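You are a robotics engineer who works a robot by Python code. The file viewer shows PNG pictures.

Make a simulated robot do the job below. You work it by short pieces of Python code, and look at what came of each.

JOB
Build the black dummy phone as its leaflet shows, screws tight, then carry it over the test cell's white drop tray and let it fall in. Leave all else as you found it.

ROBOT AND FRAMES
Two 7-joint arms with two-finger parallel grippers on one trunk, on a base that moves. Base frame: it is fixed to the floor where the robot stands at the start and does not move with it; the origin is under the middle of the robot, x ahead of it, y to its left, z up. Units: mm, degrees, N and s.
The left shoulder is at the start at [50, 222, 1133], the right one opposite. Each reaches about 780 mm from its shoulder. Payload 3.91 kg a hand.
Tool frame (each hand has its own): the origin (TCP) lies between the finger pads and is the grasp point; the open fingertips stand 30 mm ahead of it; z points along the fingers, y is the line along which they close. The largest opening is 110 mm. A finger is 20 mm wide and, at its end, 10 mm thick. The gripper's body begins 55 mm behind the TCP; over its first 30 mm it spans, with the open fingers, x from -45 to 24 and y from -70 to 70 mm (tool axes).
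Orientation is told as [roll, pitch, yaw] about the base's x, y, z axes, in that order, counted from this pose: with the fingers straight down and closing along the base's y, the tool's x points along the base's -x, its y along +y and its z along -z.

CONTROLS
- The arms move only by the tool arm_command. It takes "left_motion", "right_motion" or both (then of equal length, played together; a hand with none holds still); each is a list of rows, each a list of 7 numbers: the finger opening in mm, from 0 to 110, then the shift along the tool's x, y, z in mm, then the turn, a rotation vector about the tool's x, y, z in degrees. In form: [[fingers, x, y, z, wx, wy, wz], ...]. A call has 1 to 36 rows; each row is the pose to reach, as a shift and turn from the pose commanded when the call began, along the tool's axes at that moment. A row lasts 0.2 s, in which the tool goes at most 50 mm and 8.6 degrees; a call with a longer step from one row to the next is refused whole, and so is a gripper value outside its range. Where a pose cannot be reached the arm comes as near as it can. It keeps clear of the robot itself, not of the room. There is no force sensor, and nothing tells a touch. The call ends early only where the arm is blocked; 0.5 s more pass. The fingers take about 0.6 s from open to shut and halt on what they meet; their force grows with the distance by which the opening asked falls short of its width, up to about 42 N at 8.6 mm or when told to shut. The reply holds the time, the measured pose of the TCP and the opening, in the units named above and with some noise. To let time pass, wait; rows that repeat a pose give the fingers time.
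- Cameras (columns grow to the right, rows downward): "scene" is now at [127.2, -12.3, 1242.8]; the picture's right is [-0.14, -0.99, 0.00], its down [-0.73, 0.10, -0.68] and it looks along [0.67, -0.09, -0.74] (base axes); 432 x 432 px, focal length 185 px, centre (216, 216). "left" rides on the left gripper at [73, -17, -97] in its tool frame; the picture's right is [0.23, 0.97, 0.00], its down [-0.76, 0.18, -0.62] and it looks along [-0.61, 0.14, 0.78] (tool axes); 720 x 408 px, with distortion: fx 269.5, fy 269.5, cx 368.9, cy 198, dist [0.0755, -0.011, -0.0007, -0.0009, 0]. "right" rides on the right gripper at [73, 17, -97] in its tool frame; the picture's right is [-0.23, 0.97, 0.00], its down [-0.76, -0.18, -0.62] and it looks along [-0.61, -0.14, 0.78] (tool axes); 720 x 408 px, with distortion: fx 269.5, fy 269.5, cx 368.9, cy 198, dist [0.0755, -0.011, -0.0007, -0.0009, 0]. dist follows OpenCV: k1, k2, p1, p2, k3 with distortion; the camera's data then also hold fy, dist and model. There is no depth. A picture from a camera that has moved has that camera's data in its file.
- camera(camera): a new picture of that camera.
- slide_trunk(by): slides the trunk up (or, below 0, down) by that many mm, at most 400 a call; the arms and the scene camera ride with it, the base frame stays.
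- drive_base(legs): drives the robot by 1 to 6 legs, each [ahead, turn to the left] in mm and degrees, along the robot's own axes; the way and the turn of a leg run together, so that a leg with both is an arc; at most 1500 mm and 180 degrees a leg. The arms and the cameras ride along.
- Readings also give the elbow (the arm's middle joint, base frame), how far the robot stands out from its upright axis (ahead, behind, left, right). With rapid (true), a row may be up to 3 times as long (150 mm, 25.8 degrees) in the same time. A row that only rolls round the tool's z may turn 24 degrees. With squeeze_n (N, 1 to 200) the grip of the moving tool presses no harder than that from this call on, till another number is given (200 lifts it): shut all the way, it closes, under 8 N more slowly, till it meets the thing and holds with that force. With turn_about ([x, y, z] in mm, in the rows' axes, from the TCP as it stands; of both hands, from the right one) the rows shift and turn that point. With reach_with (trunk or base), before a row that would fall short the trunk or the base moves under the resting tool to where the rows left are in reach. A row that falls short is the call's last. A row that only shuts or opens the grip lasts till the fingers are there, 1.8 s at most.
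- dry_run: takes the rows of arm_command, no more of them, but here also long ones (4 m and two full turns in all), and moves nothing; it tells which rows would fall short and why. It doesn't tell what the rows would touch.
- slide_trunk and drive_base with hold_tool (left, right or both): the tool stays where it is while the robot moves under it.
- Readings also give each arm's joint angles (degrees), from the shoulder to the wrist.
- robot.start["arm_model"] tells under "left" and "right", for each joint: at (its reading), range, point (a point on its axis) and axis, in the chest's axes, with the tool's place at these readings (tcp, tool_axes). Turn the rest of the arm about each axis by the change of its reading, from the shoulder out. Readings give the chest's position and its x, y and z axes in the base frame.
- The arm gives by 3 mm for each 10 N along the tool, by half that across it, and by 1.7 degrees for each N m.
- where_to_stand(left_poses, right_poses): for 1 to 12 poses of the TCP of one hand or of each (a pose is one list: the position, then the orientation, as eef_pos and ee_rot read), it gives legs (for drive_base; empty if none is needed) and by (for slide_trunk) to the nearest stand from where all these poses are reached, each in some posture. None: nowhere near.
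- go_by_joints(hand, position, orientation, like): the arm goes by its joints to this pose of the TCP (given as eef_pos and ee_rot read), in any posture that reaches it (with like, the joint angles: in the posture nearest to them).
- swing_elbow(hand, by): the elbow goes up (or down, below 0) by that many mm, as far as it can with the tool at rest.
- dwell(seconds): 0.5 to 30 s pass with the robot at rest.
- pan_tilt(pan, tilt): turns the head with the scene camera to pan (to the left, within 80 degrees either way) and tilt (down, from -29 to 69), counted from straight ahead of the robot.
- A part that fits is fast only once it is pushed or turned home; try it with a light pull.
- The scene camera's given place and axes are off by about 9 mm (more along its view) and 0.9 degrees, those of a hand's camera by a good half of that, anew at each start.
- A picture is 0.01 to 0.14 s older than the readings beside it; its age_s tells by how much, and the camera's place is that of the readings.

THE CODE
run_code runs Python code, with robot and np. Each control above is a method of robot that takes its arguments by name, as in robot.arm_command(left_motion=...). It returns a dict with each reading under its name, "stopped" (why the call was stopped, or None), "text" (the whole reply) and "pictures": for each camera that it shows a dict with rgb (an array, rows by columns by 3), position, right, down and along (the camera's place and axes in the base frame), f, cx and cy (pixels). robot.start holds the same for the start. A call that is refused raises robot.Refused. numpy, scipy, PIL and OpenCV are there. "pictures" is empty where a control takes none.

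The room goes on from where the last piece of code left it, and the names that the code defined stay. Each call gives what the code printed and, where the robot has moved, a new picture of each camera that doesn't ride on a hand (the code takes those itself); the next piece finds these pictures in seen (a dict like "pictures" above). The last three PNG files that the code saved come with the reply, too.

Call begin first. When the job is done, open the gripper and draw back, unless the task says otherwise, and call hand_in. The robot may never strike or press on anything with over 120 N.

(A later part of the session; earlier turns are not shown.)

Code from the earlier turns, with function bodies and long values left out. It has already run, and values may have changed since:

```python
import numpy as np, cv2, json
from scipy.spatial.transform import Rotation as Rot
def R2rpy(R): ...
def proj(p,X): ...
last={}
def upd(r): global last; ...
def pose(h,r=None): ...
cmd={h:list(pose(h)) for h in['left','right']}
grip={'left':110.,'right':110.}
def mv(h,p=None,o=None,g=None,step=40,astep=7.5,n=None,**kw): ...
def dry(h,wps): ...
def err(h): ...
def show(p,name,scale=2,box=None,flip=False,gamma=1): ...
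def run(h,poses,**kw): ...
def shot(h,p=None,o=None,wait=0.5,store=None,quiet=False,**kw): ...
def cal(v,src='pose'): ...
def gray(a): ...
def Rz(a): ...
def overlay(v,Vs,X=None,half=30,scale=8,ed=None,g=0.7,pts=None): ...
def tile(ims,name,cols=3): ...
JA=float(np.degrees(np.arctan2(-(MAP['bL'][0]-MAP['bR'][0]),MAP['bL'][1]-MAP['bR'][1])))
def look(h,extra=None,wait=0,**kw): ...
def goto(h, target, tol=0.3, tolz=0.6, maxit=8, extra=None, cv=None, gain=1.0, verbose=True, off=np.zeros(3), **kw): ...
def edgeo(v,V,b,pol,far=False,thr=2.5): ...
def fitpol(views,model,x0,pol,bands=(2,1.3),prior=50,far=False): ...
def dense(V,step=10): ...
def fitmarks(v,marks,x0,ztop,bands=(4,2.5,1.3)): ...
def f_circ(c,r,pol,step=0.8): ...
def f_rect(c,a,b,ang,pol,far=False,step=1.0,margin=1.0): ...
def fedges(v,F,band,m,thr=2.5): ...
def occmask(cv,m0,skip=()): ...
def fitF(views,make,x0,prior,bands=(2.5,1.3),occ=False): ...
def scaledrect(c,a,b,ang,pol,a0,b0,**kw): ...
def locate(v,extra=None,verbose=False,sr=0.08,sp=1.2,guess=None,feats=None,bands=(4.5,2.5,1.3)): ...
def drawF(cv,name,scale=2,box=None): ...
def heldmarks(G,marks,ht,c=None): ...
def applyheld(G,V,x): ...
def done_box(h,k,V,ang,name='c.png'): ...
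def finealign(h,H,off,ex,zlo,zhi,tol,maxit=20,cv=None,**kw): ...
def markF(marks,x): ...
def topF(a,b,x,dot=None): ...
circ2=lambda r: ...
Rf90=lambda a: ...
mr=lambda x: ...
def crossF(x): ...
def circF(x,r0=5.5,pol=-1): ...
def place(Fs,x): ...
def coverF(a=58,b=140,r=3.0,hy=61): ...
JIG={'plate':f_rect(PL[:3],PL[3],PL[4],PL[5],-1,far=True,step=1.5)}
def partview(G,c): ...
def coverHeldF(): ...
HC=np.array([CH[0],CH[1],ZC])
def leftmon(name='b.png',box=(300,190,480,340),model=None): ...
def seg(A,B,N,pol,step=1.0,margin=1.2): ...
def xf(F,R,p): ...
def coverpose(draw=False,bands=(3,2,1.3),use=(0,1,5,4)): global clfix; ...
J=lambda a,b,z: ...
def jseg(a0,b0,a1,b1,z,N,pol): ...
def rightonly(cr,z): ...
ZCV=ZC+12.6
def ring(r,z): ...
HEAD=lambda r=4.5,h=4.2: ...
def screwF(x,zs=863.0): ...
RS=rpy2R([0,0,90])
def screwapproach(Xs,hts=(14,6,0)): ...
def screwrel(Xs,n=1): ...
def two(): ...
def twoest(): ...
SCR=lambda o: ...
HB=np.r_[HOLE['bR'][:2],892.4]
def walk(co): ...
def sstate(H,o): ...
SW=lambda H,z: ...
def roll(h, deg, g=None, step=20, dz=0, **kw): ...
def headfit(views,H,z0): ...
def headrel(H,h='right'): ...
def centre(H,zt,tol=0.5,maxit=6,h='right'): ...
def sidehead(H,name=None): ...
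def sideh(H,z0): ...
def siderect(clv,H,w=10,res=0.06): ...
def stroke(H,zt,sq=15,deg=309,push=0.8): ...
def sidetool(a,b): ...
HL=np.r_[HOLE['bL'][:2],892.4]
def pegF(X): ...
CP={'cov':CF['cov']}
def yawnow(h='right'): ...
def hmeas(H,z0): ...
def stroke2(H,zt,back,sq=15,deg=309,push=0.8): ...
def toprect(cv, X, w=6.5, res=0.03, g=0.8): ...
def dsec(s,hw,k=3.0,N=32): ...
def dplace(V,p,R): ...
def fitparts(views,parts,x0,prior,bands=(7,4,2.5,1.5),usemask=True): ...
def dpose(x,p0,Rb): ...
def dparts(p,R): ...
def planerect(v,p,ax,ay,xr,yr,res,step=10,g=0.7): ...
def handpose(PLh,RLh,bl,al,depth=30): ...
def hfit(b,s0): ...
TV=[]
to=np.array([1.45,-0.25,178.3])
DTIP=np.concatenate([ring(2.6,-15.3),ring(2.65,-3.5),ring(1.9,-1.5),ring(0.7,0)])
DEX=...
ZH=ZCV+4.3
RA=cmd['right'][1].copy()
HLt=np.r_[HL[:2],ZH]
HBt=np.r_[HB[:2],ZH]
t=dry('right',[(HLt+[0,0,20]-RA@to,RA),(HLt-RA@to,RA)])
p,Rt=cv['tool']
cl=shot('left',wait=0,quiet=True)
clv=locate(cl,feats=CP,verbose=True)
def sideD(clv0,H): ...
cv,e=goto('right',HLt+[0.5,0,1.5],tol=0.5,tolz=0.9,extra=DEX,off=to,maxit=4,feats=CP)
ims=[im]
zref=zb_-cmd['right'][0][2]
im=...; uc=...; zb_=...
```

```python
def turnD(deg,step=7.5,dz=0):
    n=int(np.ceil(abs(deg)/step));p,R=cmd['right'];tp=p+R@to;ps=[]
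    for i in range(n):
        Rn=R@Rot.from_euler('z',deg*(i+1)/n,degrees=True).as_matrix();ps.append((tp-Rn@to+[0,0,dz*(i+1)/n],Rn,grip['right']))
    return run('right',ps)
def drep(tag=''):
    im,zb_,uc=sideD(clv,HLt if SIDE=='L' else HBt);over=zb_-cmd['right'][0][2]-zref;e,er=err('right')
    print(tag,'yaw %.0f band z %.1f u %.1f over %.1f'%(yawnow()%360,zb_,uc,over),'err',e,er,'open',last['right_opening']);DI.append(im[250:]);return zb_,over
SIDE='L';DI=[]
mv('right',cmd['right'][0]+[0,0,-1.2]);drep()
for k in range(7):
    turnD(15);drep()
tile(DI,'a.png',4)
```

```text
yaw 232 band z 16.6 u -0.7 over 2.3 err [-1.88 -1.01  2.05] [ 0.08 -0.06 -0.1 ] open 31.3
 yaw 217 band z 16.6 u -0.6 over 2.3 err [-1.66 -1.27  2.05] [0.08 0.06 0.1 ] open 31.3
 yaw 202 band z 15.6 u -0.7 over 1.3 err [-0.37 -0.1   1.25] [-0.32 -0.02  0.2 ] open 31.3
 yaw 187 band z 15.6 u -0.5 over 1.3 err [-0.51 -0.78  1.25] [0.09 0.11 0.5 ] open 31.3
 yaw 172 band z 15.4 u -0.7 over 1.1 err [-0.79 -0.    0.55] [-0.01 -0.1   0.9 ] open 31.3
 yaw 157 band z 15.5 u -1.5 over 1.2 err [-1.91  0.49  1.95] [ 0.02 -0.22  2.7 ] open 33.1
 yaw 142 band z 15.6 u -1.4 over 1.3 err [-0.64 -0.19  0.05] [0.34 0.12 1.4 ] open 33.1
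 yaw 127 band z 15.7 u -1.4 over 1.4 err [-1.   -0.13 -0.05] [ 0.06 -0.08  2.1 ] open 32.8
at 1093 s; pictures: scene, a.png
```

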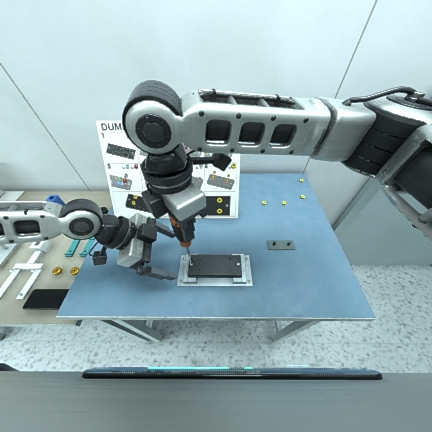

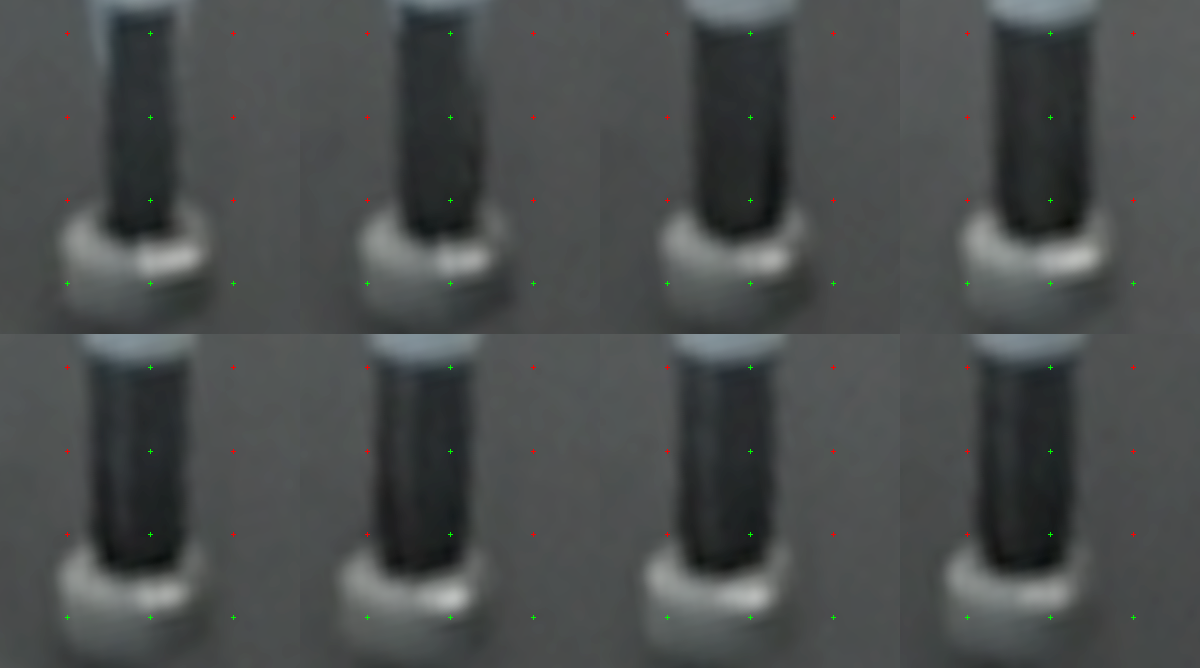

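```python
turnD(-2);drep()
mv('right',cmd['right'][0]+[0,0,5],step=1.5);drep()
mv('right',cmd['right'][0]+[0,0,14],step=5);drep()
cv=look('right',DEX,feats=CP,verbose=True,wait=0.5);p,Rt=cv['tool']
cl=shot('left',wait=0,quiet=True);clv=locate(cl,feats=CP,verbose=True)
tile([overlay(cv,[dplace(DTIP+to,p,Rt)],X=p+Rt[:,2]*60,half=110,scale=3.2),overlay(cv,[dplace(DTIP+to,p,Rt)],half=22,scale=16),overlay(clv,[dplace(DTIP+to,p,Rt),HEAD()+np.r_[HL[:2],ZCV]],half=44,scale=8)],'a.png',2)
```

```text
yaw 129 band z 15.6 u -1.4 over 1.3 err [-0.99 -0.31 -0.05] [0.22 0.05 0.4 ] open 32.8
 yaw 129 band z 18.2 u -1.3 over -1.1 err [-1.19 -0.92 -1.65] [0.08 0.06 0.4 ] open 32.8
 yaw 129 band z 33.7 u 2.5 over 0.4 err [-0.33 -0.92 -2.65] [-0.15 -0.77  0.4 ] open 32.8
loc [ 634.13   72.02 1075.89] [ -0.08   0.43 130.13] vs meas [ -1.91   0.52 -13.91  -0.03  -0.     0.83] n 140 106 med 0.14 sd [0.27 0.35 0.42] {'cov': 119, 'pLF': 9, 'pLN': 12}
loc [645.73 139.81 943.94] [  0.17 -38.31 -81.37] vs meas [-4.36  7.82 -0.66 -0.02  0.02  0.82] n 72 31 med 0.42 sd [0.65 1.46 0.58] {'cov': 63, 'pLN': 9}
at 1096 s; pictures: scene, a.png
```

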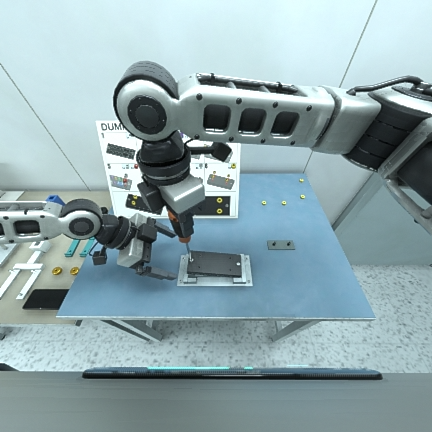

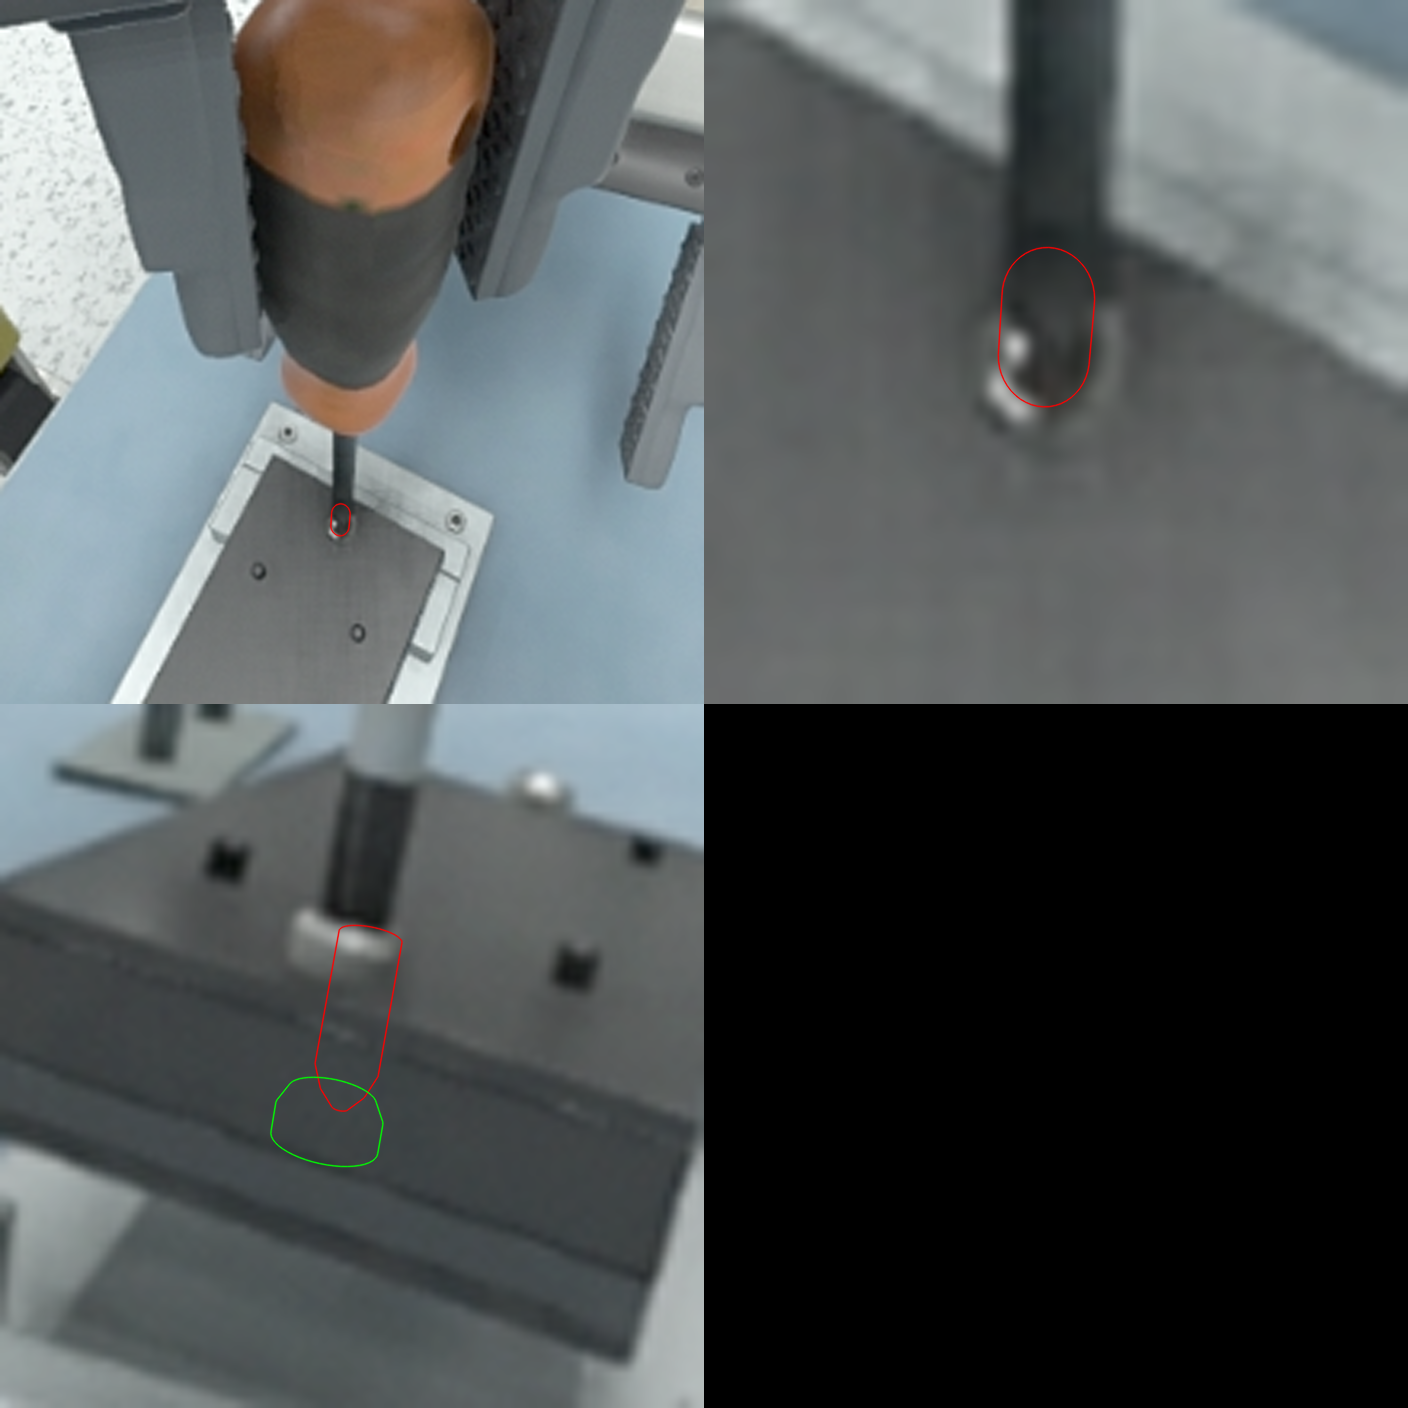

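```python
show(cl,'b.png',2,flip=True,gamma=0.7)
clv=locate(cl,feats=JIG,verbose=True,guess=[649.5,136.3,944.4])
DI=[];ims=[]
for dz in(-4,-3,-3,-3,-3):
    mv('right',cmd['right'][0]+[0,0,dz],step=2);drep();c=shot('left',wait=0,quiet=True)
    ims.append(show(c,'c.png',2,box=(230,30,450,190),flip=True,gamma=0.7))
tile(ims,'a.png',3);show(c,'c.png',2,flip=True,gamma=0.7)
```

```text
loc [648.18 137.49 944.07] [  0.17 -38.12 -82.11] vs meas [-1.91  5.49 -0.53  0.17  0.05  0.07] n 172 158 med 0.07 sd [0.23 0.26 0.11] {'plate': 153, 'sBL': 7, 'sFL': 12}
 yaw 129 band z 12.8 u 0.5 over -16.5 err [ 0.86 -2.07 -2.65] [-0.16 -0.13 -0.  ] open 32.8
 yaw 129 band z 24.7 u -0.4 over -1.6 err [-1.   -0.85 -1.55] [-0.03 -0.28  0.1 ] open 32.8
 yaw 129 band z 21.8 u -1.1 over -1.5 err [-0.72  0.65 -1.55] [-0.37 -0.17 -0.  ] open 32.8
 yaw 129 band z 19.9 u -1.3 over -0.4 err [-0.43 -0.95 -0.65] [-0.23 -0.19  0.1 ] open 32.8
 yaw 129 band z 16.9 u -0.1 over -0.4 err [-2.55  1.24 -0.55] [ 0.08  0.06 -0.1 ] open 32.8
at 1100 s; pictures: scene, b.png, a.png, c.png
```

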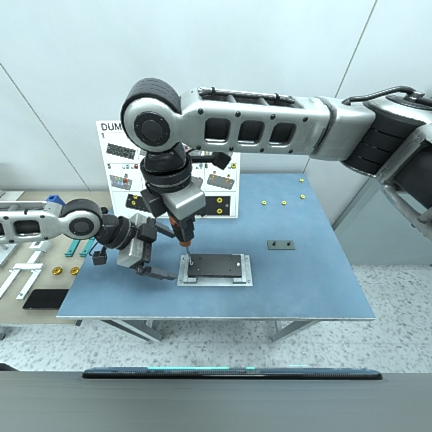

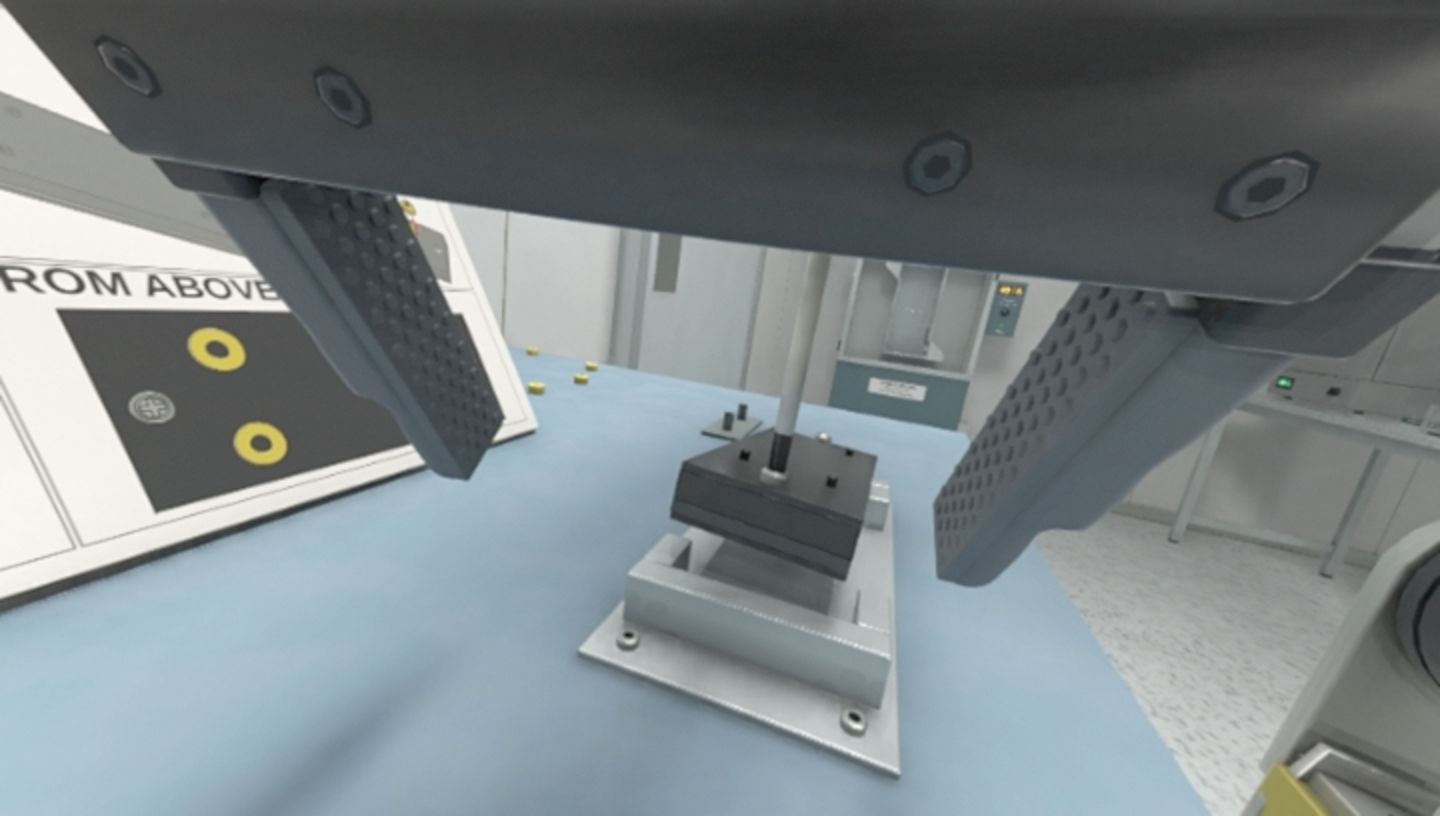

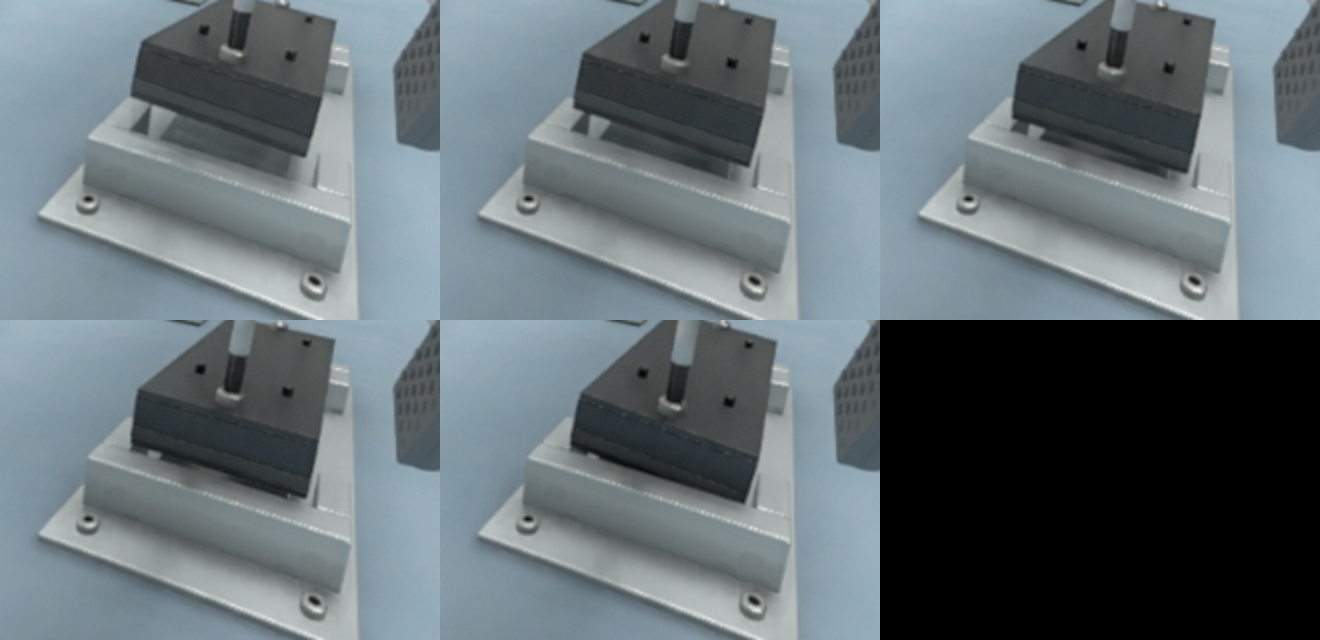

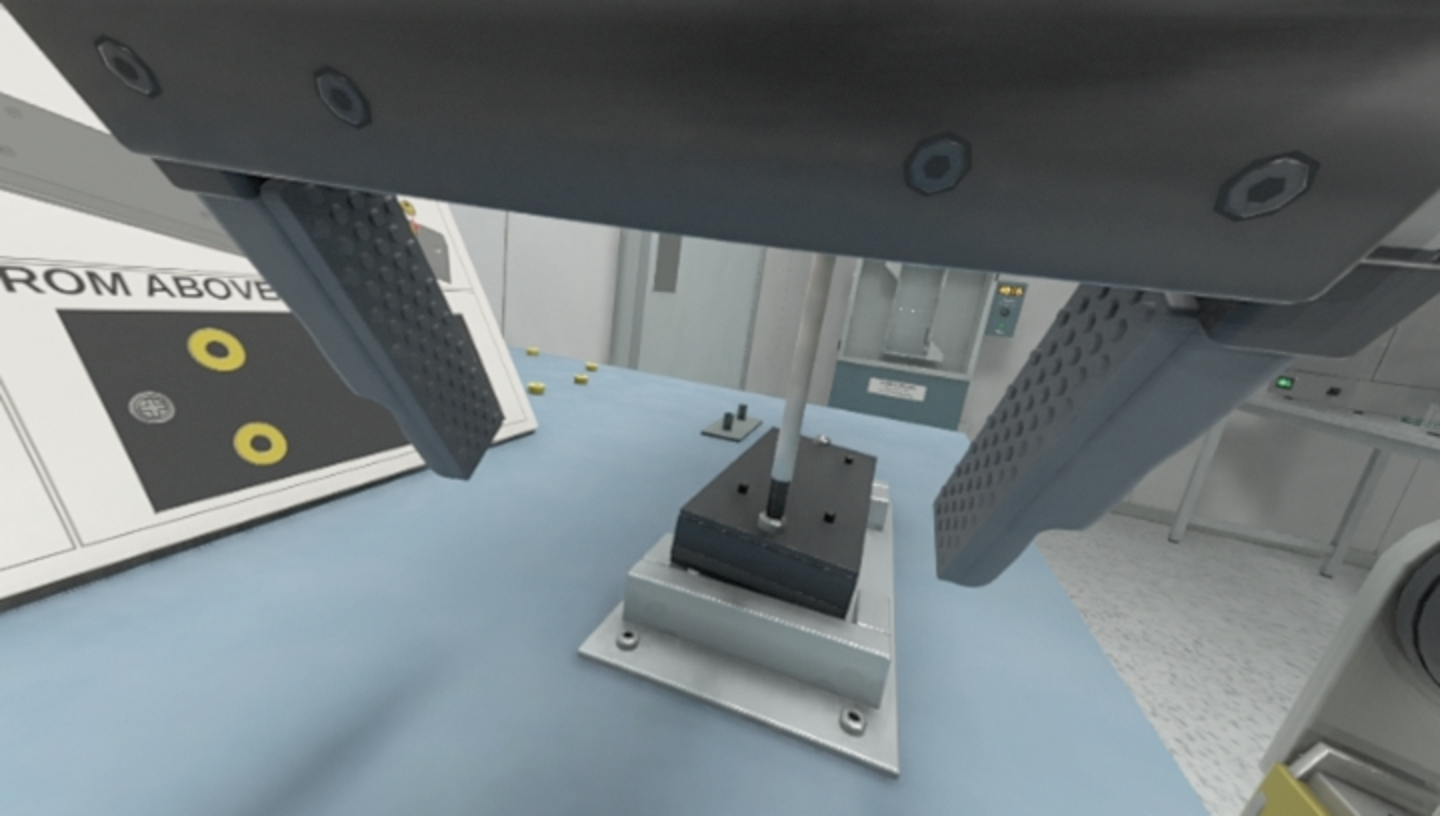

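```python
ims=[]
for d in([-1.0,0,0],[-0.8,0,-1.0],[0,0,-1.5]):
    mv('right',cmd['right'][0]+d,step=2);drep();c=shot('left',wait=0,quiet=True)
    ims.append(show(c,'c.png',3,box=(250,60,420,190),flip=True,gamma=0.7))
tile(ims,'a.png',3)
cv=look('right',DEX,feats=CP,verbose=True,wait=0.5);clp=locate(c,feats=CP,verbose=True)
```

```text
yaw 129 band z 16.9 u -0.0 over -0.4 err [-1.66  0.98 -0.55] [ 0.14 -0.01 -0.1 ] open 32.8
 yaw 129 band z 16.6 u -0.1 over 0.3 err [0.39 0.49 1.65] [ 0.05 -0.22  0.  ] open 32.8
 yaw 129 band z 16.6 u -0.0 over 1.8 err [-0.01 -1.27  2.55] [ 0.1  -0.44  0.1 ] open 32.8
loc [ 633.41   71.85 1073.17] [ -0.39   0.15 129.91] vs meas [-1.32  0.84 -3.33  0.03  0.04  0.81] n 138 104 med 0.11 sd [0.37 0.34 0.32] {'cov': 118, 'pLF': 8, 'pLN': 12}
loc [650.96 135.95 941.78] [ -5.33 -37.32 -77.93] vs meas [ 1.23  3.88 -2.92  0.21  4.47  0.88] n 256 237 med 0.06 sd [0.16 0.24 0.11] {'cov': 219, 'pLF': 13, 'pLN': 12, 'pRN': 12}
at 1102 s; pictures: scene, c.png, a.png
```

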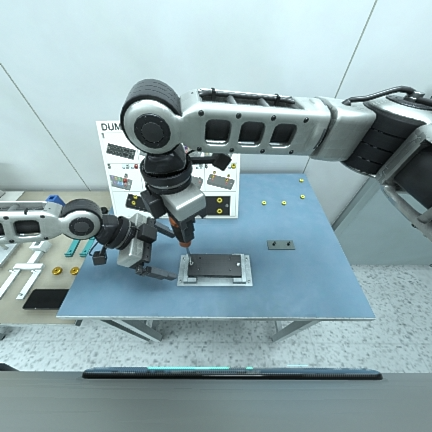

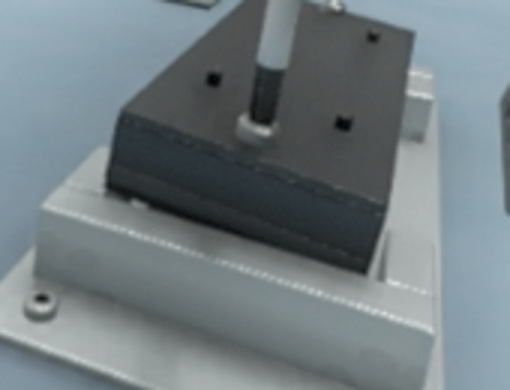

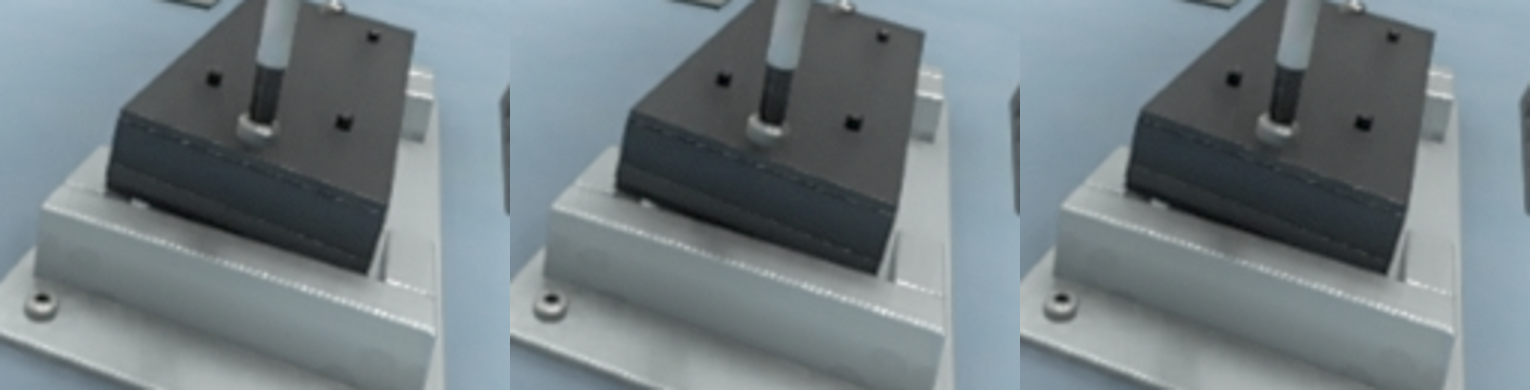

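```python
def phoneF(x):
    c=np.r_[HC[:2],ZCV];R=Rot.from_rotvec(np.radians(x[3:])).as_matrix();Fs=[]
    for k,F_ in CP.items():
        f=dict(F_);f['X']=(F_['X']-c)@R.T+c+x[:3];f['N']=F_['N']@R.T;Fs.append(f)
    return Fs
def phonepose(x0=np.zeros(6),bands=(4,2.5,1.3),guess=None):
    cl=shot('left',wait=0,quiet=True);v=locate(cl,feats=JIG,guess=guess);cr=shot('right',wait=0,quiet=True);w=locate(cr,DEXN(),feats=JIG)
    x,inf=fitF([v,w],phoneF,x0,[3,3,3,5,5,5],bands=bands);print('phone',x,inf['inl'],inf['n'],inf['sd'],'jig',v['inl'],v['nf'],w['inl'],w['nf']);return x,v,w
DEXN=lambda:DEX
x,v,w=phonepose([-0.5,0,2,0,-4.4,-0.8],guess=[648.2,137.5,944.1])
show(w,'a.png',5,box=(260,0,460,130),flip=True,gamma=0.7)
def phoneV(x):
    c=np.r_[HC[:2],ZCV];R=Rot.from_rotvec(np.radians(x[3:])).as_matrix()@Rz(JA)
    return np.array([[a,b,z] for a in(-29,29) for b in(-70,70) for z in(0,-18)])@R.T+c+x[:3]
tile([overlay(v,[phoneV(x)],half=100,scale=5)],'b.png',1)
```

```text
phone [-0.84  0.33  1.24  0.27 -4.2  -0.73] 315 366 [0.04 0.06 0.05 0.06 0.18 0.03] jig 159 169 155 164
at 1102 s; pictures: a.png, b.png
```

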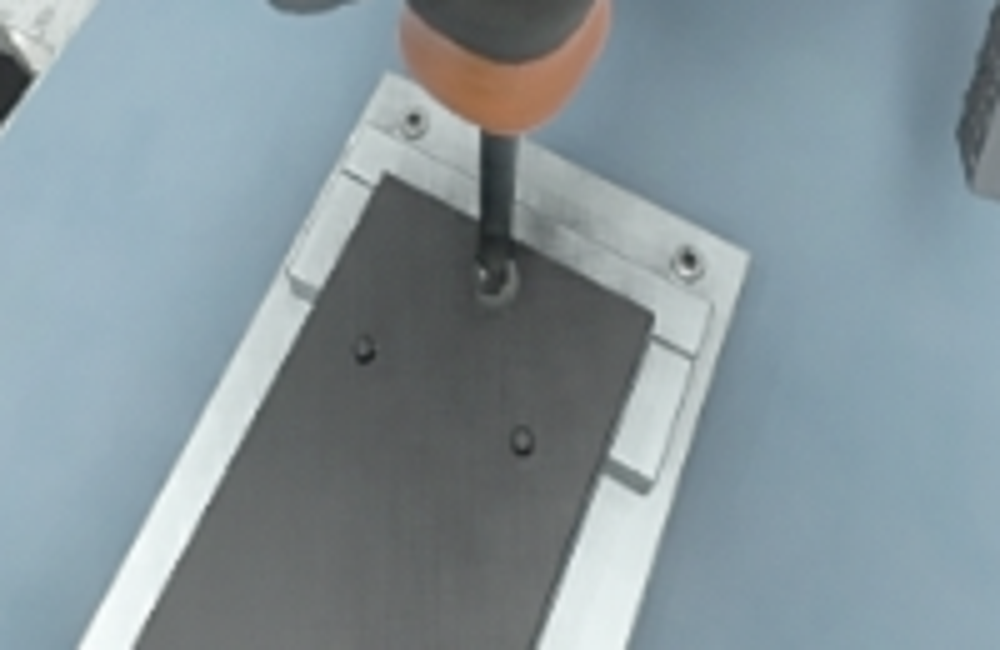

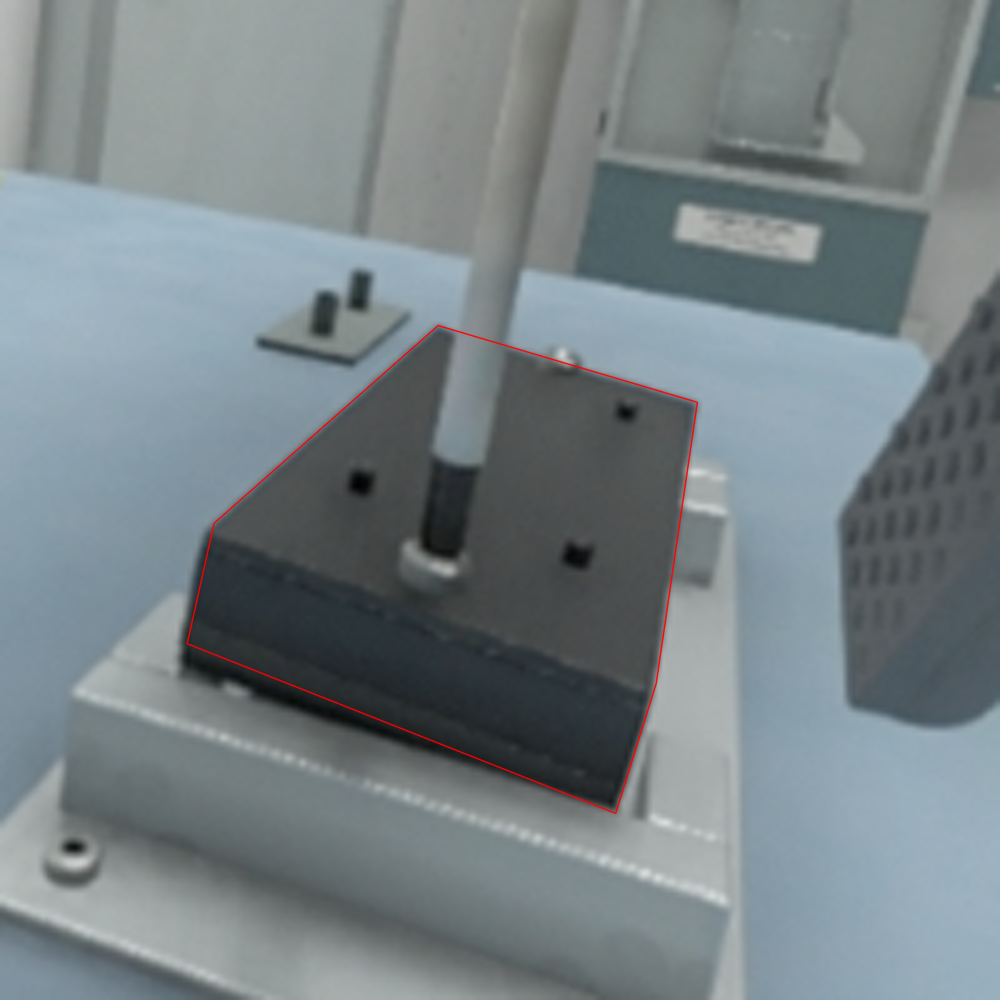

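```python
pC=cmd['right'][0].copy();x=np.array(x)
for d in([0,0,2.5],[-1.5,0,2.5],[-3,0,2.5],[-3,0,1.0]):
    mv('right',pC+d,step=2);drep();x,v,w=phonepose(x*0.7,bands=(6,4,2.5,1.3),guess=[648.2,137.5,944.1])
    if abs(x[4])<1: break
tile([overlay(v,[phoneV(x)],half=100,scale=5)],'b.png',1)
```

```text
yaw 129 band z 16.5 u 0.0 over -0.8 err [ 0.16 -1.42 -0.05] [ 0.17 -0.37  0.2 ] open 32.8
phone [-1.25  0.22  1.22  0.23 -3.97 -0.83] 340 364 [0.03 0.05 0.04 0.05 0.14 0.03] jig 161 176 155 164
 yaw 129 band z 16.5 u 0.3 over -0.8 err [-0.32 -1.   -1.05] [ 0.3  -0.53  0.2 ] open 32.8
phone [-1.14  0.3   1.16  0.07 -4.7  -0.75] 338 363 [0.03 0.05 0.05 0.06 0.17 0.03] jig 163 173 153 164
 yaw 129 band z 16.5 u 0.4 over -0.8 err [ 1.22 -1.94 -0.65] [ 0.29 -0.67  0.1 ] open 32.8
phone [-1.47  0.42  1.1  -0.23 -5.41 -0.77] 328 364 [0.03 0.05 0.04 0.05 0.15 0.04] jig 164 181 153 164
 yaw 129 band z 16.3 u 0.5 over 0.5 err [0.9  0.29 1.55] [ 0.19 -0.87  0.1 ] open 32.8
phone [-1.38  0.32  1.18 -0.09 -4.99 -0.7 ] 341 362 [0.03 0.05 0.04 0.05 0.15 0.03] jig 160 182 153 164
at 1104 s; pictures: scene, b.png
```

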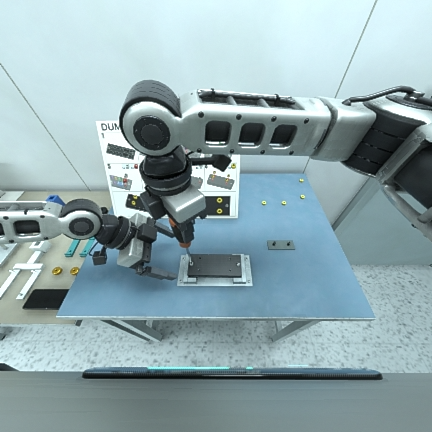

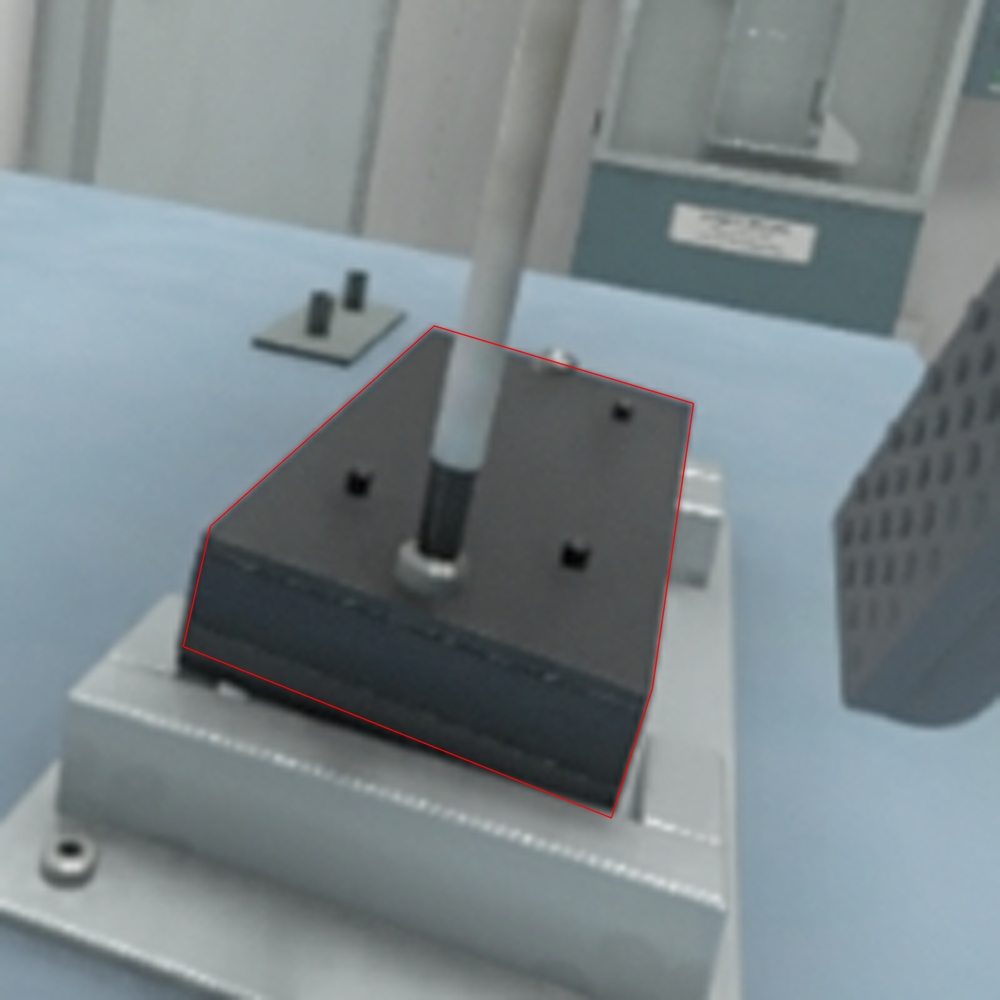

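```python
mv('right',pC+[1.0,0,2.0],step=2);drep();x,v,w=phonepose(x*0.7,bands=(6,4,2.5,1.3),guess=[648.2,137.5,944.1])
show(cl,'a.png',8,box=(260,50,420,190),flip=True,gamma=0.8)
show(v,'b.png',8,box=(260,50,420,190),flip=True,gamma=0.6)
```

```text
yaw 129 band z 16.4 u 0.1 over -0.4 err [ 0.56 -0.03  0.25] [0.09 0.2  0.3 ] open 32.8
phone [-1.37  0.34  1.15 -0.14 -5.14 -0.67] 334 364 [0.03 0.05 0.04 0.05 0.16 0.03] jig 160 177 153 165
at 1105 s; pictures: scene, a.png, b.png
```

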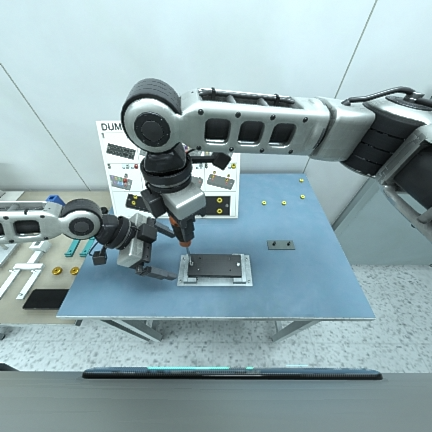

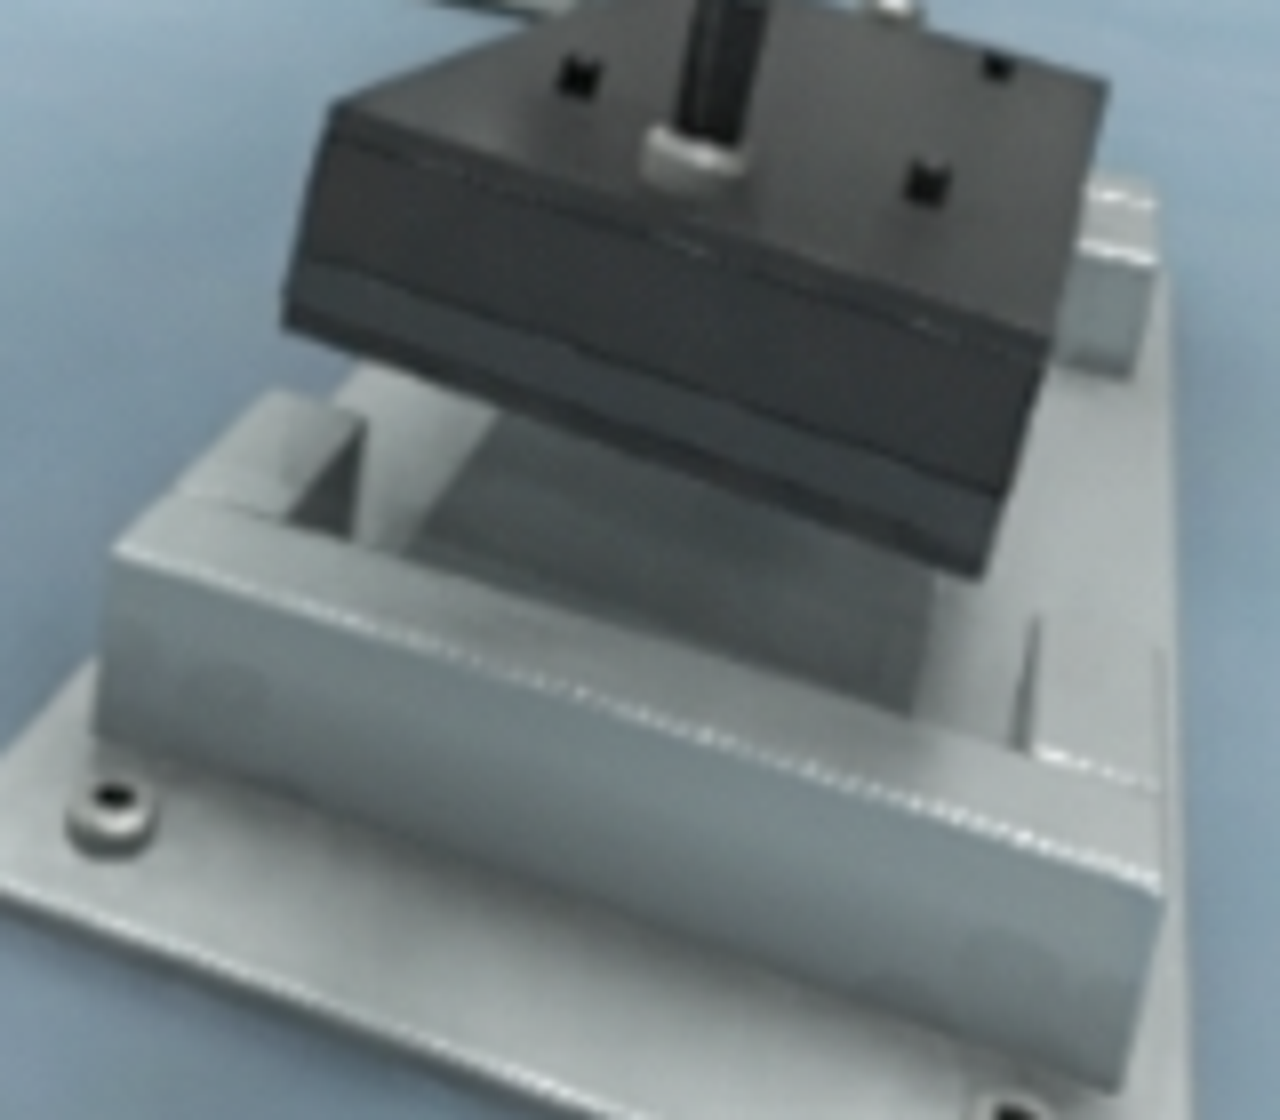

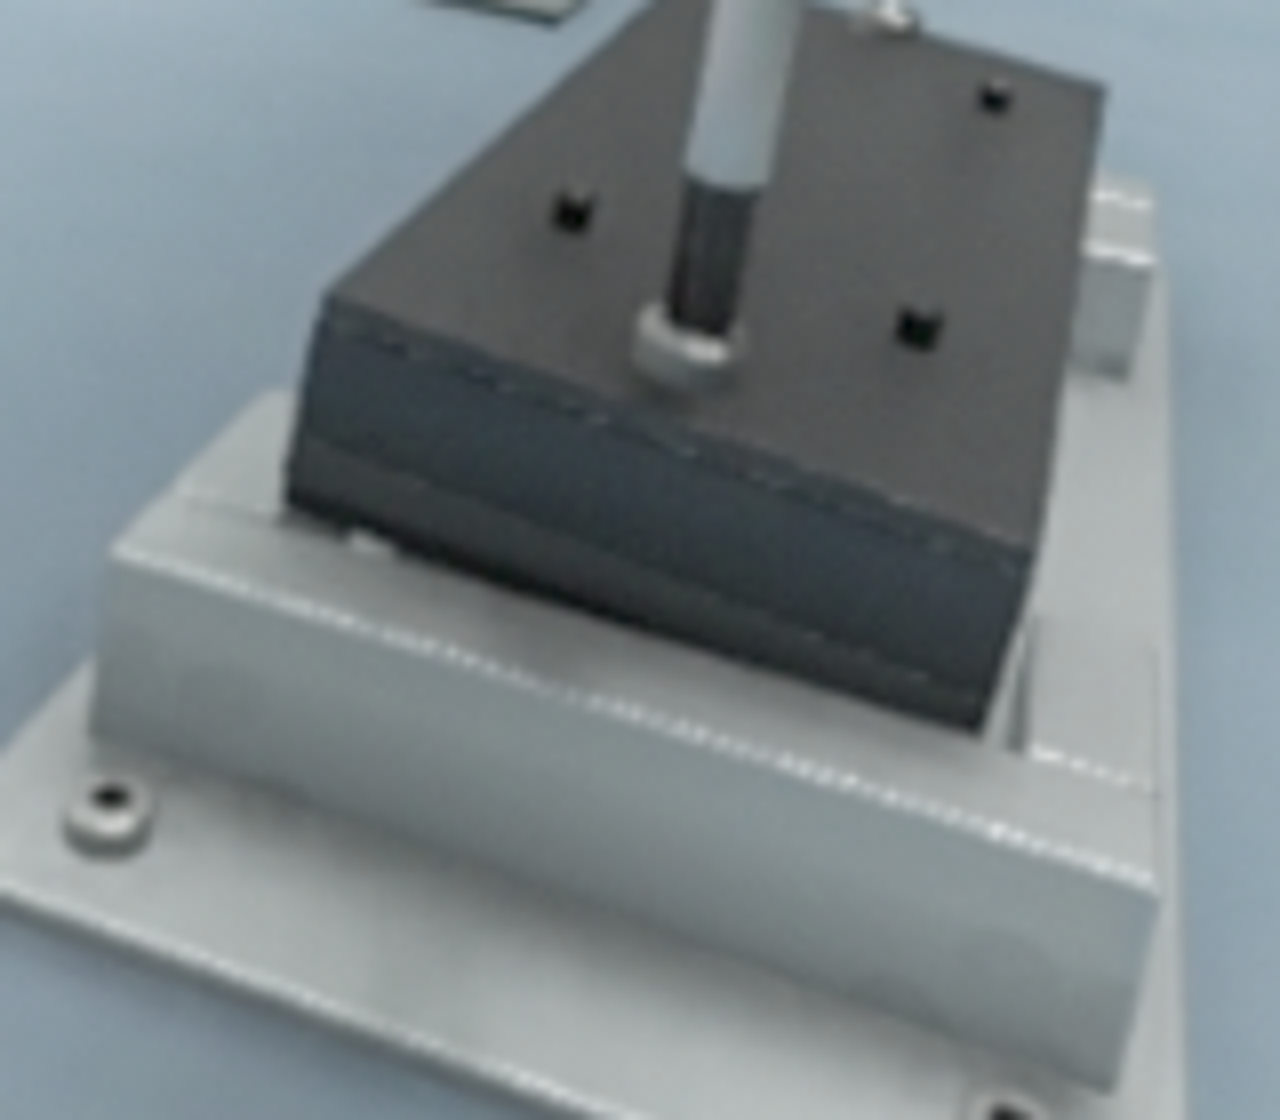

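```python
def corner(x,a,b,z=-20.5):
    R=Rot.from_rotvec(np.radians(x[3:])).as_matrix()@Rz(JA);q=R@[a,b,z]+x[:3];return Rz(-JA)@q-[a,b,z]
GL=[648.2,137.5,944.1]
for d in([0.5,0,6],[-1.5,0,7]):
    mv('right',pC+d,step=2);upd(robot.dwell(seconds=0.5));drep();x,v,w=phonepose(x+[0,0,1,1,0,0],bands=(7,4,2.5,1.3),guess=GL)
    print('  far-left',corner(x,29,65),'near-left',corner(x,-29,65),'far-right',corner(x,29,-65),'near-right',corner(x,-29,-65))
tile([overlay(v,[phoneV(x)],half=100,scale=5)],'b.png',1)
```

```text
yaw 129 band z 18.0 u -0.1 over -2.8 err [ 0.02 -1.81 -2.55] [ 0.14 -0.01  0.1 ] open 32.8
phone [-1.08  0.24  1.97  0.59 -4.93 -0.99] 343 363 [0.03 0.05 0.04 0.05 0.14 0.03] jig 157 171 153 164
  far-left [ 1.66 -0.08  5.32] near-left [1.88 0.94 0.34] far-right [-0.52 -0.06  3.75] near-right [-0.3   0.97 -1.22]
 yaw 129 band z 19.8 u 1.4 over -2.0 err [-0.46 -0.62 -3.15] [ 0.16 -0.51  0.4 ] open 32.8
phone [-1.64 -0.21  2.56  1.2  -4.62 -0.47] 345 363 [0.03 0.05 0.05 0.06 0.18 0.03] jig 158 175 155 164
  far-left [ 0.39 -0.07  6.39] near-left [0.58 0.45 1.74] far-right [-0.56 -0.04  3.52] near-right [-0.37  0.49 -1.13]
at 1107 s; pictures: scene, b.png
```

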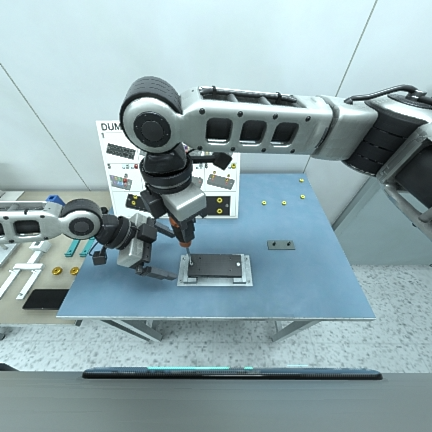

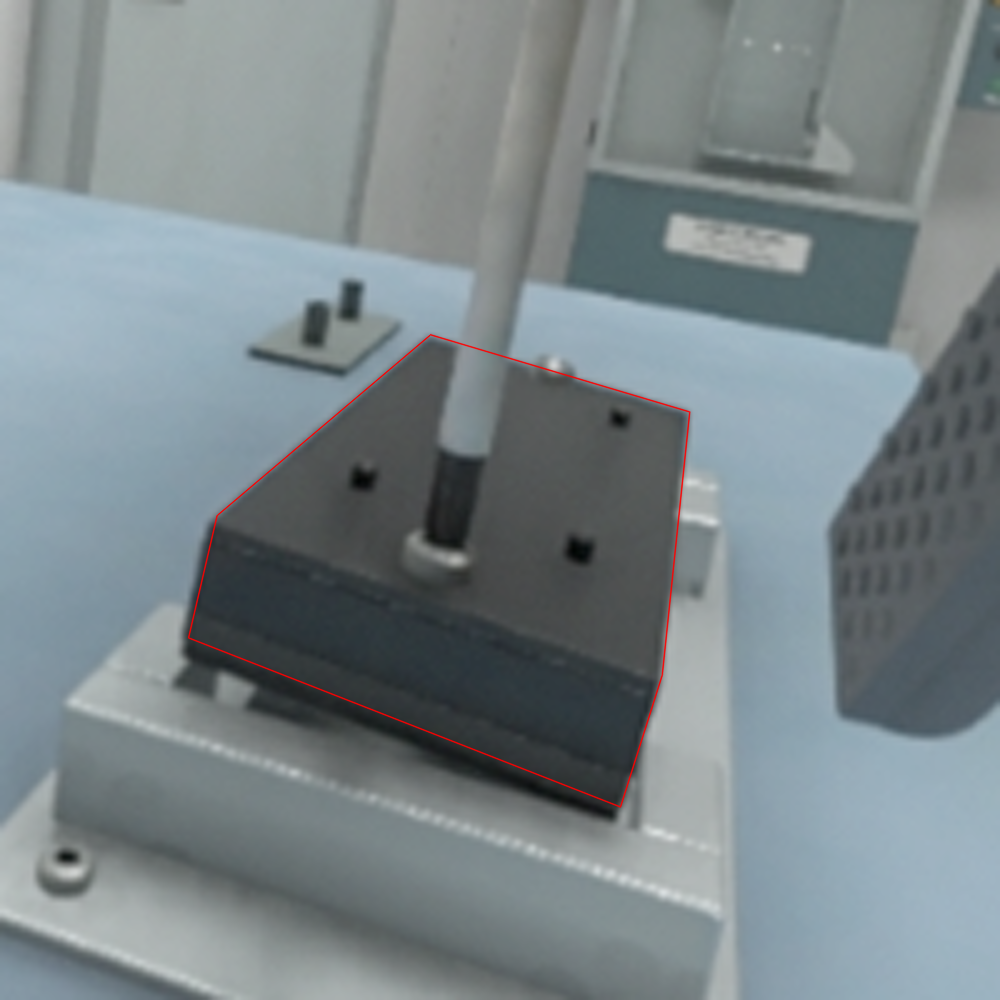

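```python
for d in([-1.8,0,4],[-1.5,0,1.0],[-0.8,0,-1.5]):
    mv('right',pC+d,step=1.5);upd(robot.dwell(seconds=0.5));drep();x,v,w=phonepose(x*0.6,bands=(7,4,2.5,1.3),guess=GL)
    print('  far-left',corner(x,29,65),'near-left',corner(x,-29,65),'far-right',corner(x,29,-65),'near-right',corner(x,-29,-65))
tile([overlay(v,[phoneV(x)],half=100,scale=5)],'b.png',1)
```

```text
yaw 129 band z 17.1 u 1.8 over -1.7 err [-0.38 -1.45 -2.45] [ 0.22 -0.59  0.4 ] open 32.8
phone [-1.9   0.06  1.14 -0.   -4.81 -0.28] 344 362 [0.03 0.05 0.05 0.06 0.18 0.03] jig 161 171 155 164
  far-left [ 0.03 -0.09  3.71] near-left [ 0.23  0.19 -1.15] far-right [-0.6  -0.09  3.58] near-right [-0.39  0.19 -1.28]
 yaw 129 band z 16.4 u 1.2 over 0.6 err [-0.1  -1.02  0.55] [ 0.3  -0.53  0.4 ] open 32.8
phone [-1.51 -0.08  0.78  0.37 -1.66 -0.35] 324 363 [0.03 0.06 0.05 0.06 0.16 0.03] jig 172 184 156 164
  far-left [-0.54 -0.14  2.07] near-left [-0.52  0.22  0.4 ] far-right [-1.32 -0.14  1.18] near-right [-1.29  0.22 -0.5 ]
 yaw 129 band z 14.9 u -0.3 over 1.6 err [-0.29  0.46  2.45] [ 0.08 -0.58  0.5 ] open 32.8
phone [-0.53  0.16 -0.45 -0.05 -0.49 -0.26] 355 398 [0.03 0.05 0.06 0.06 0.16 0.03] jig 159 179 155 164
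  far-left [-0.06  0.01 -0.25] near-left [-0.06  0.27 -0.75] far-right [-0.65  0.01 -0.16] near-right [-0.65  0.27 -0.65]
at 1111 s; pictures: scene, b.png
```

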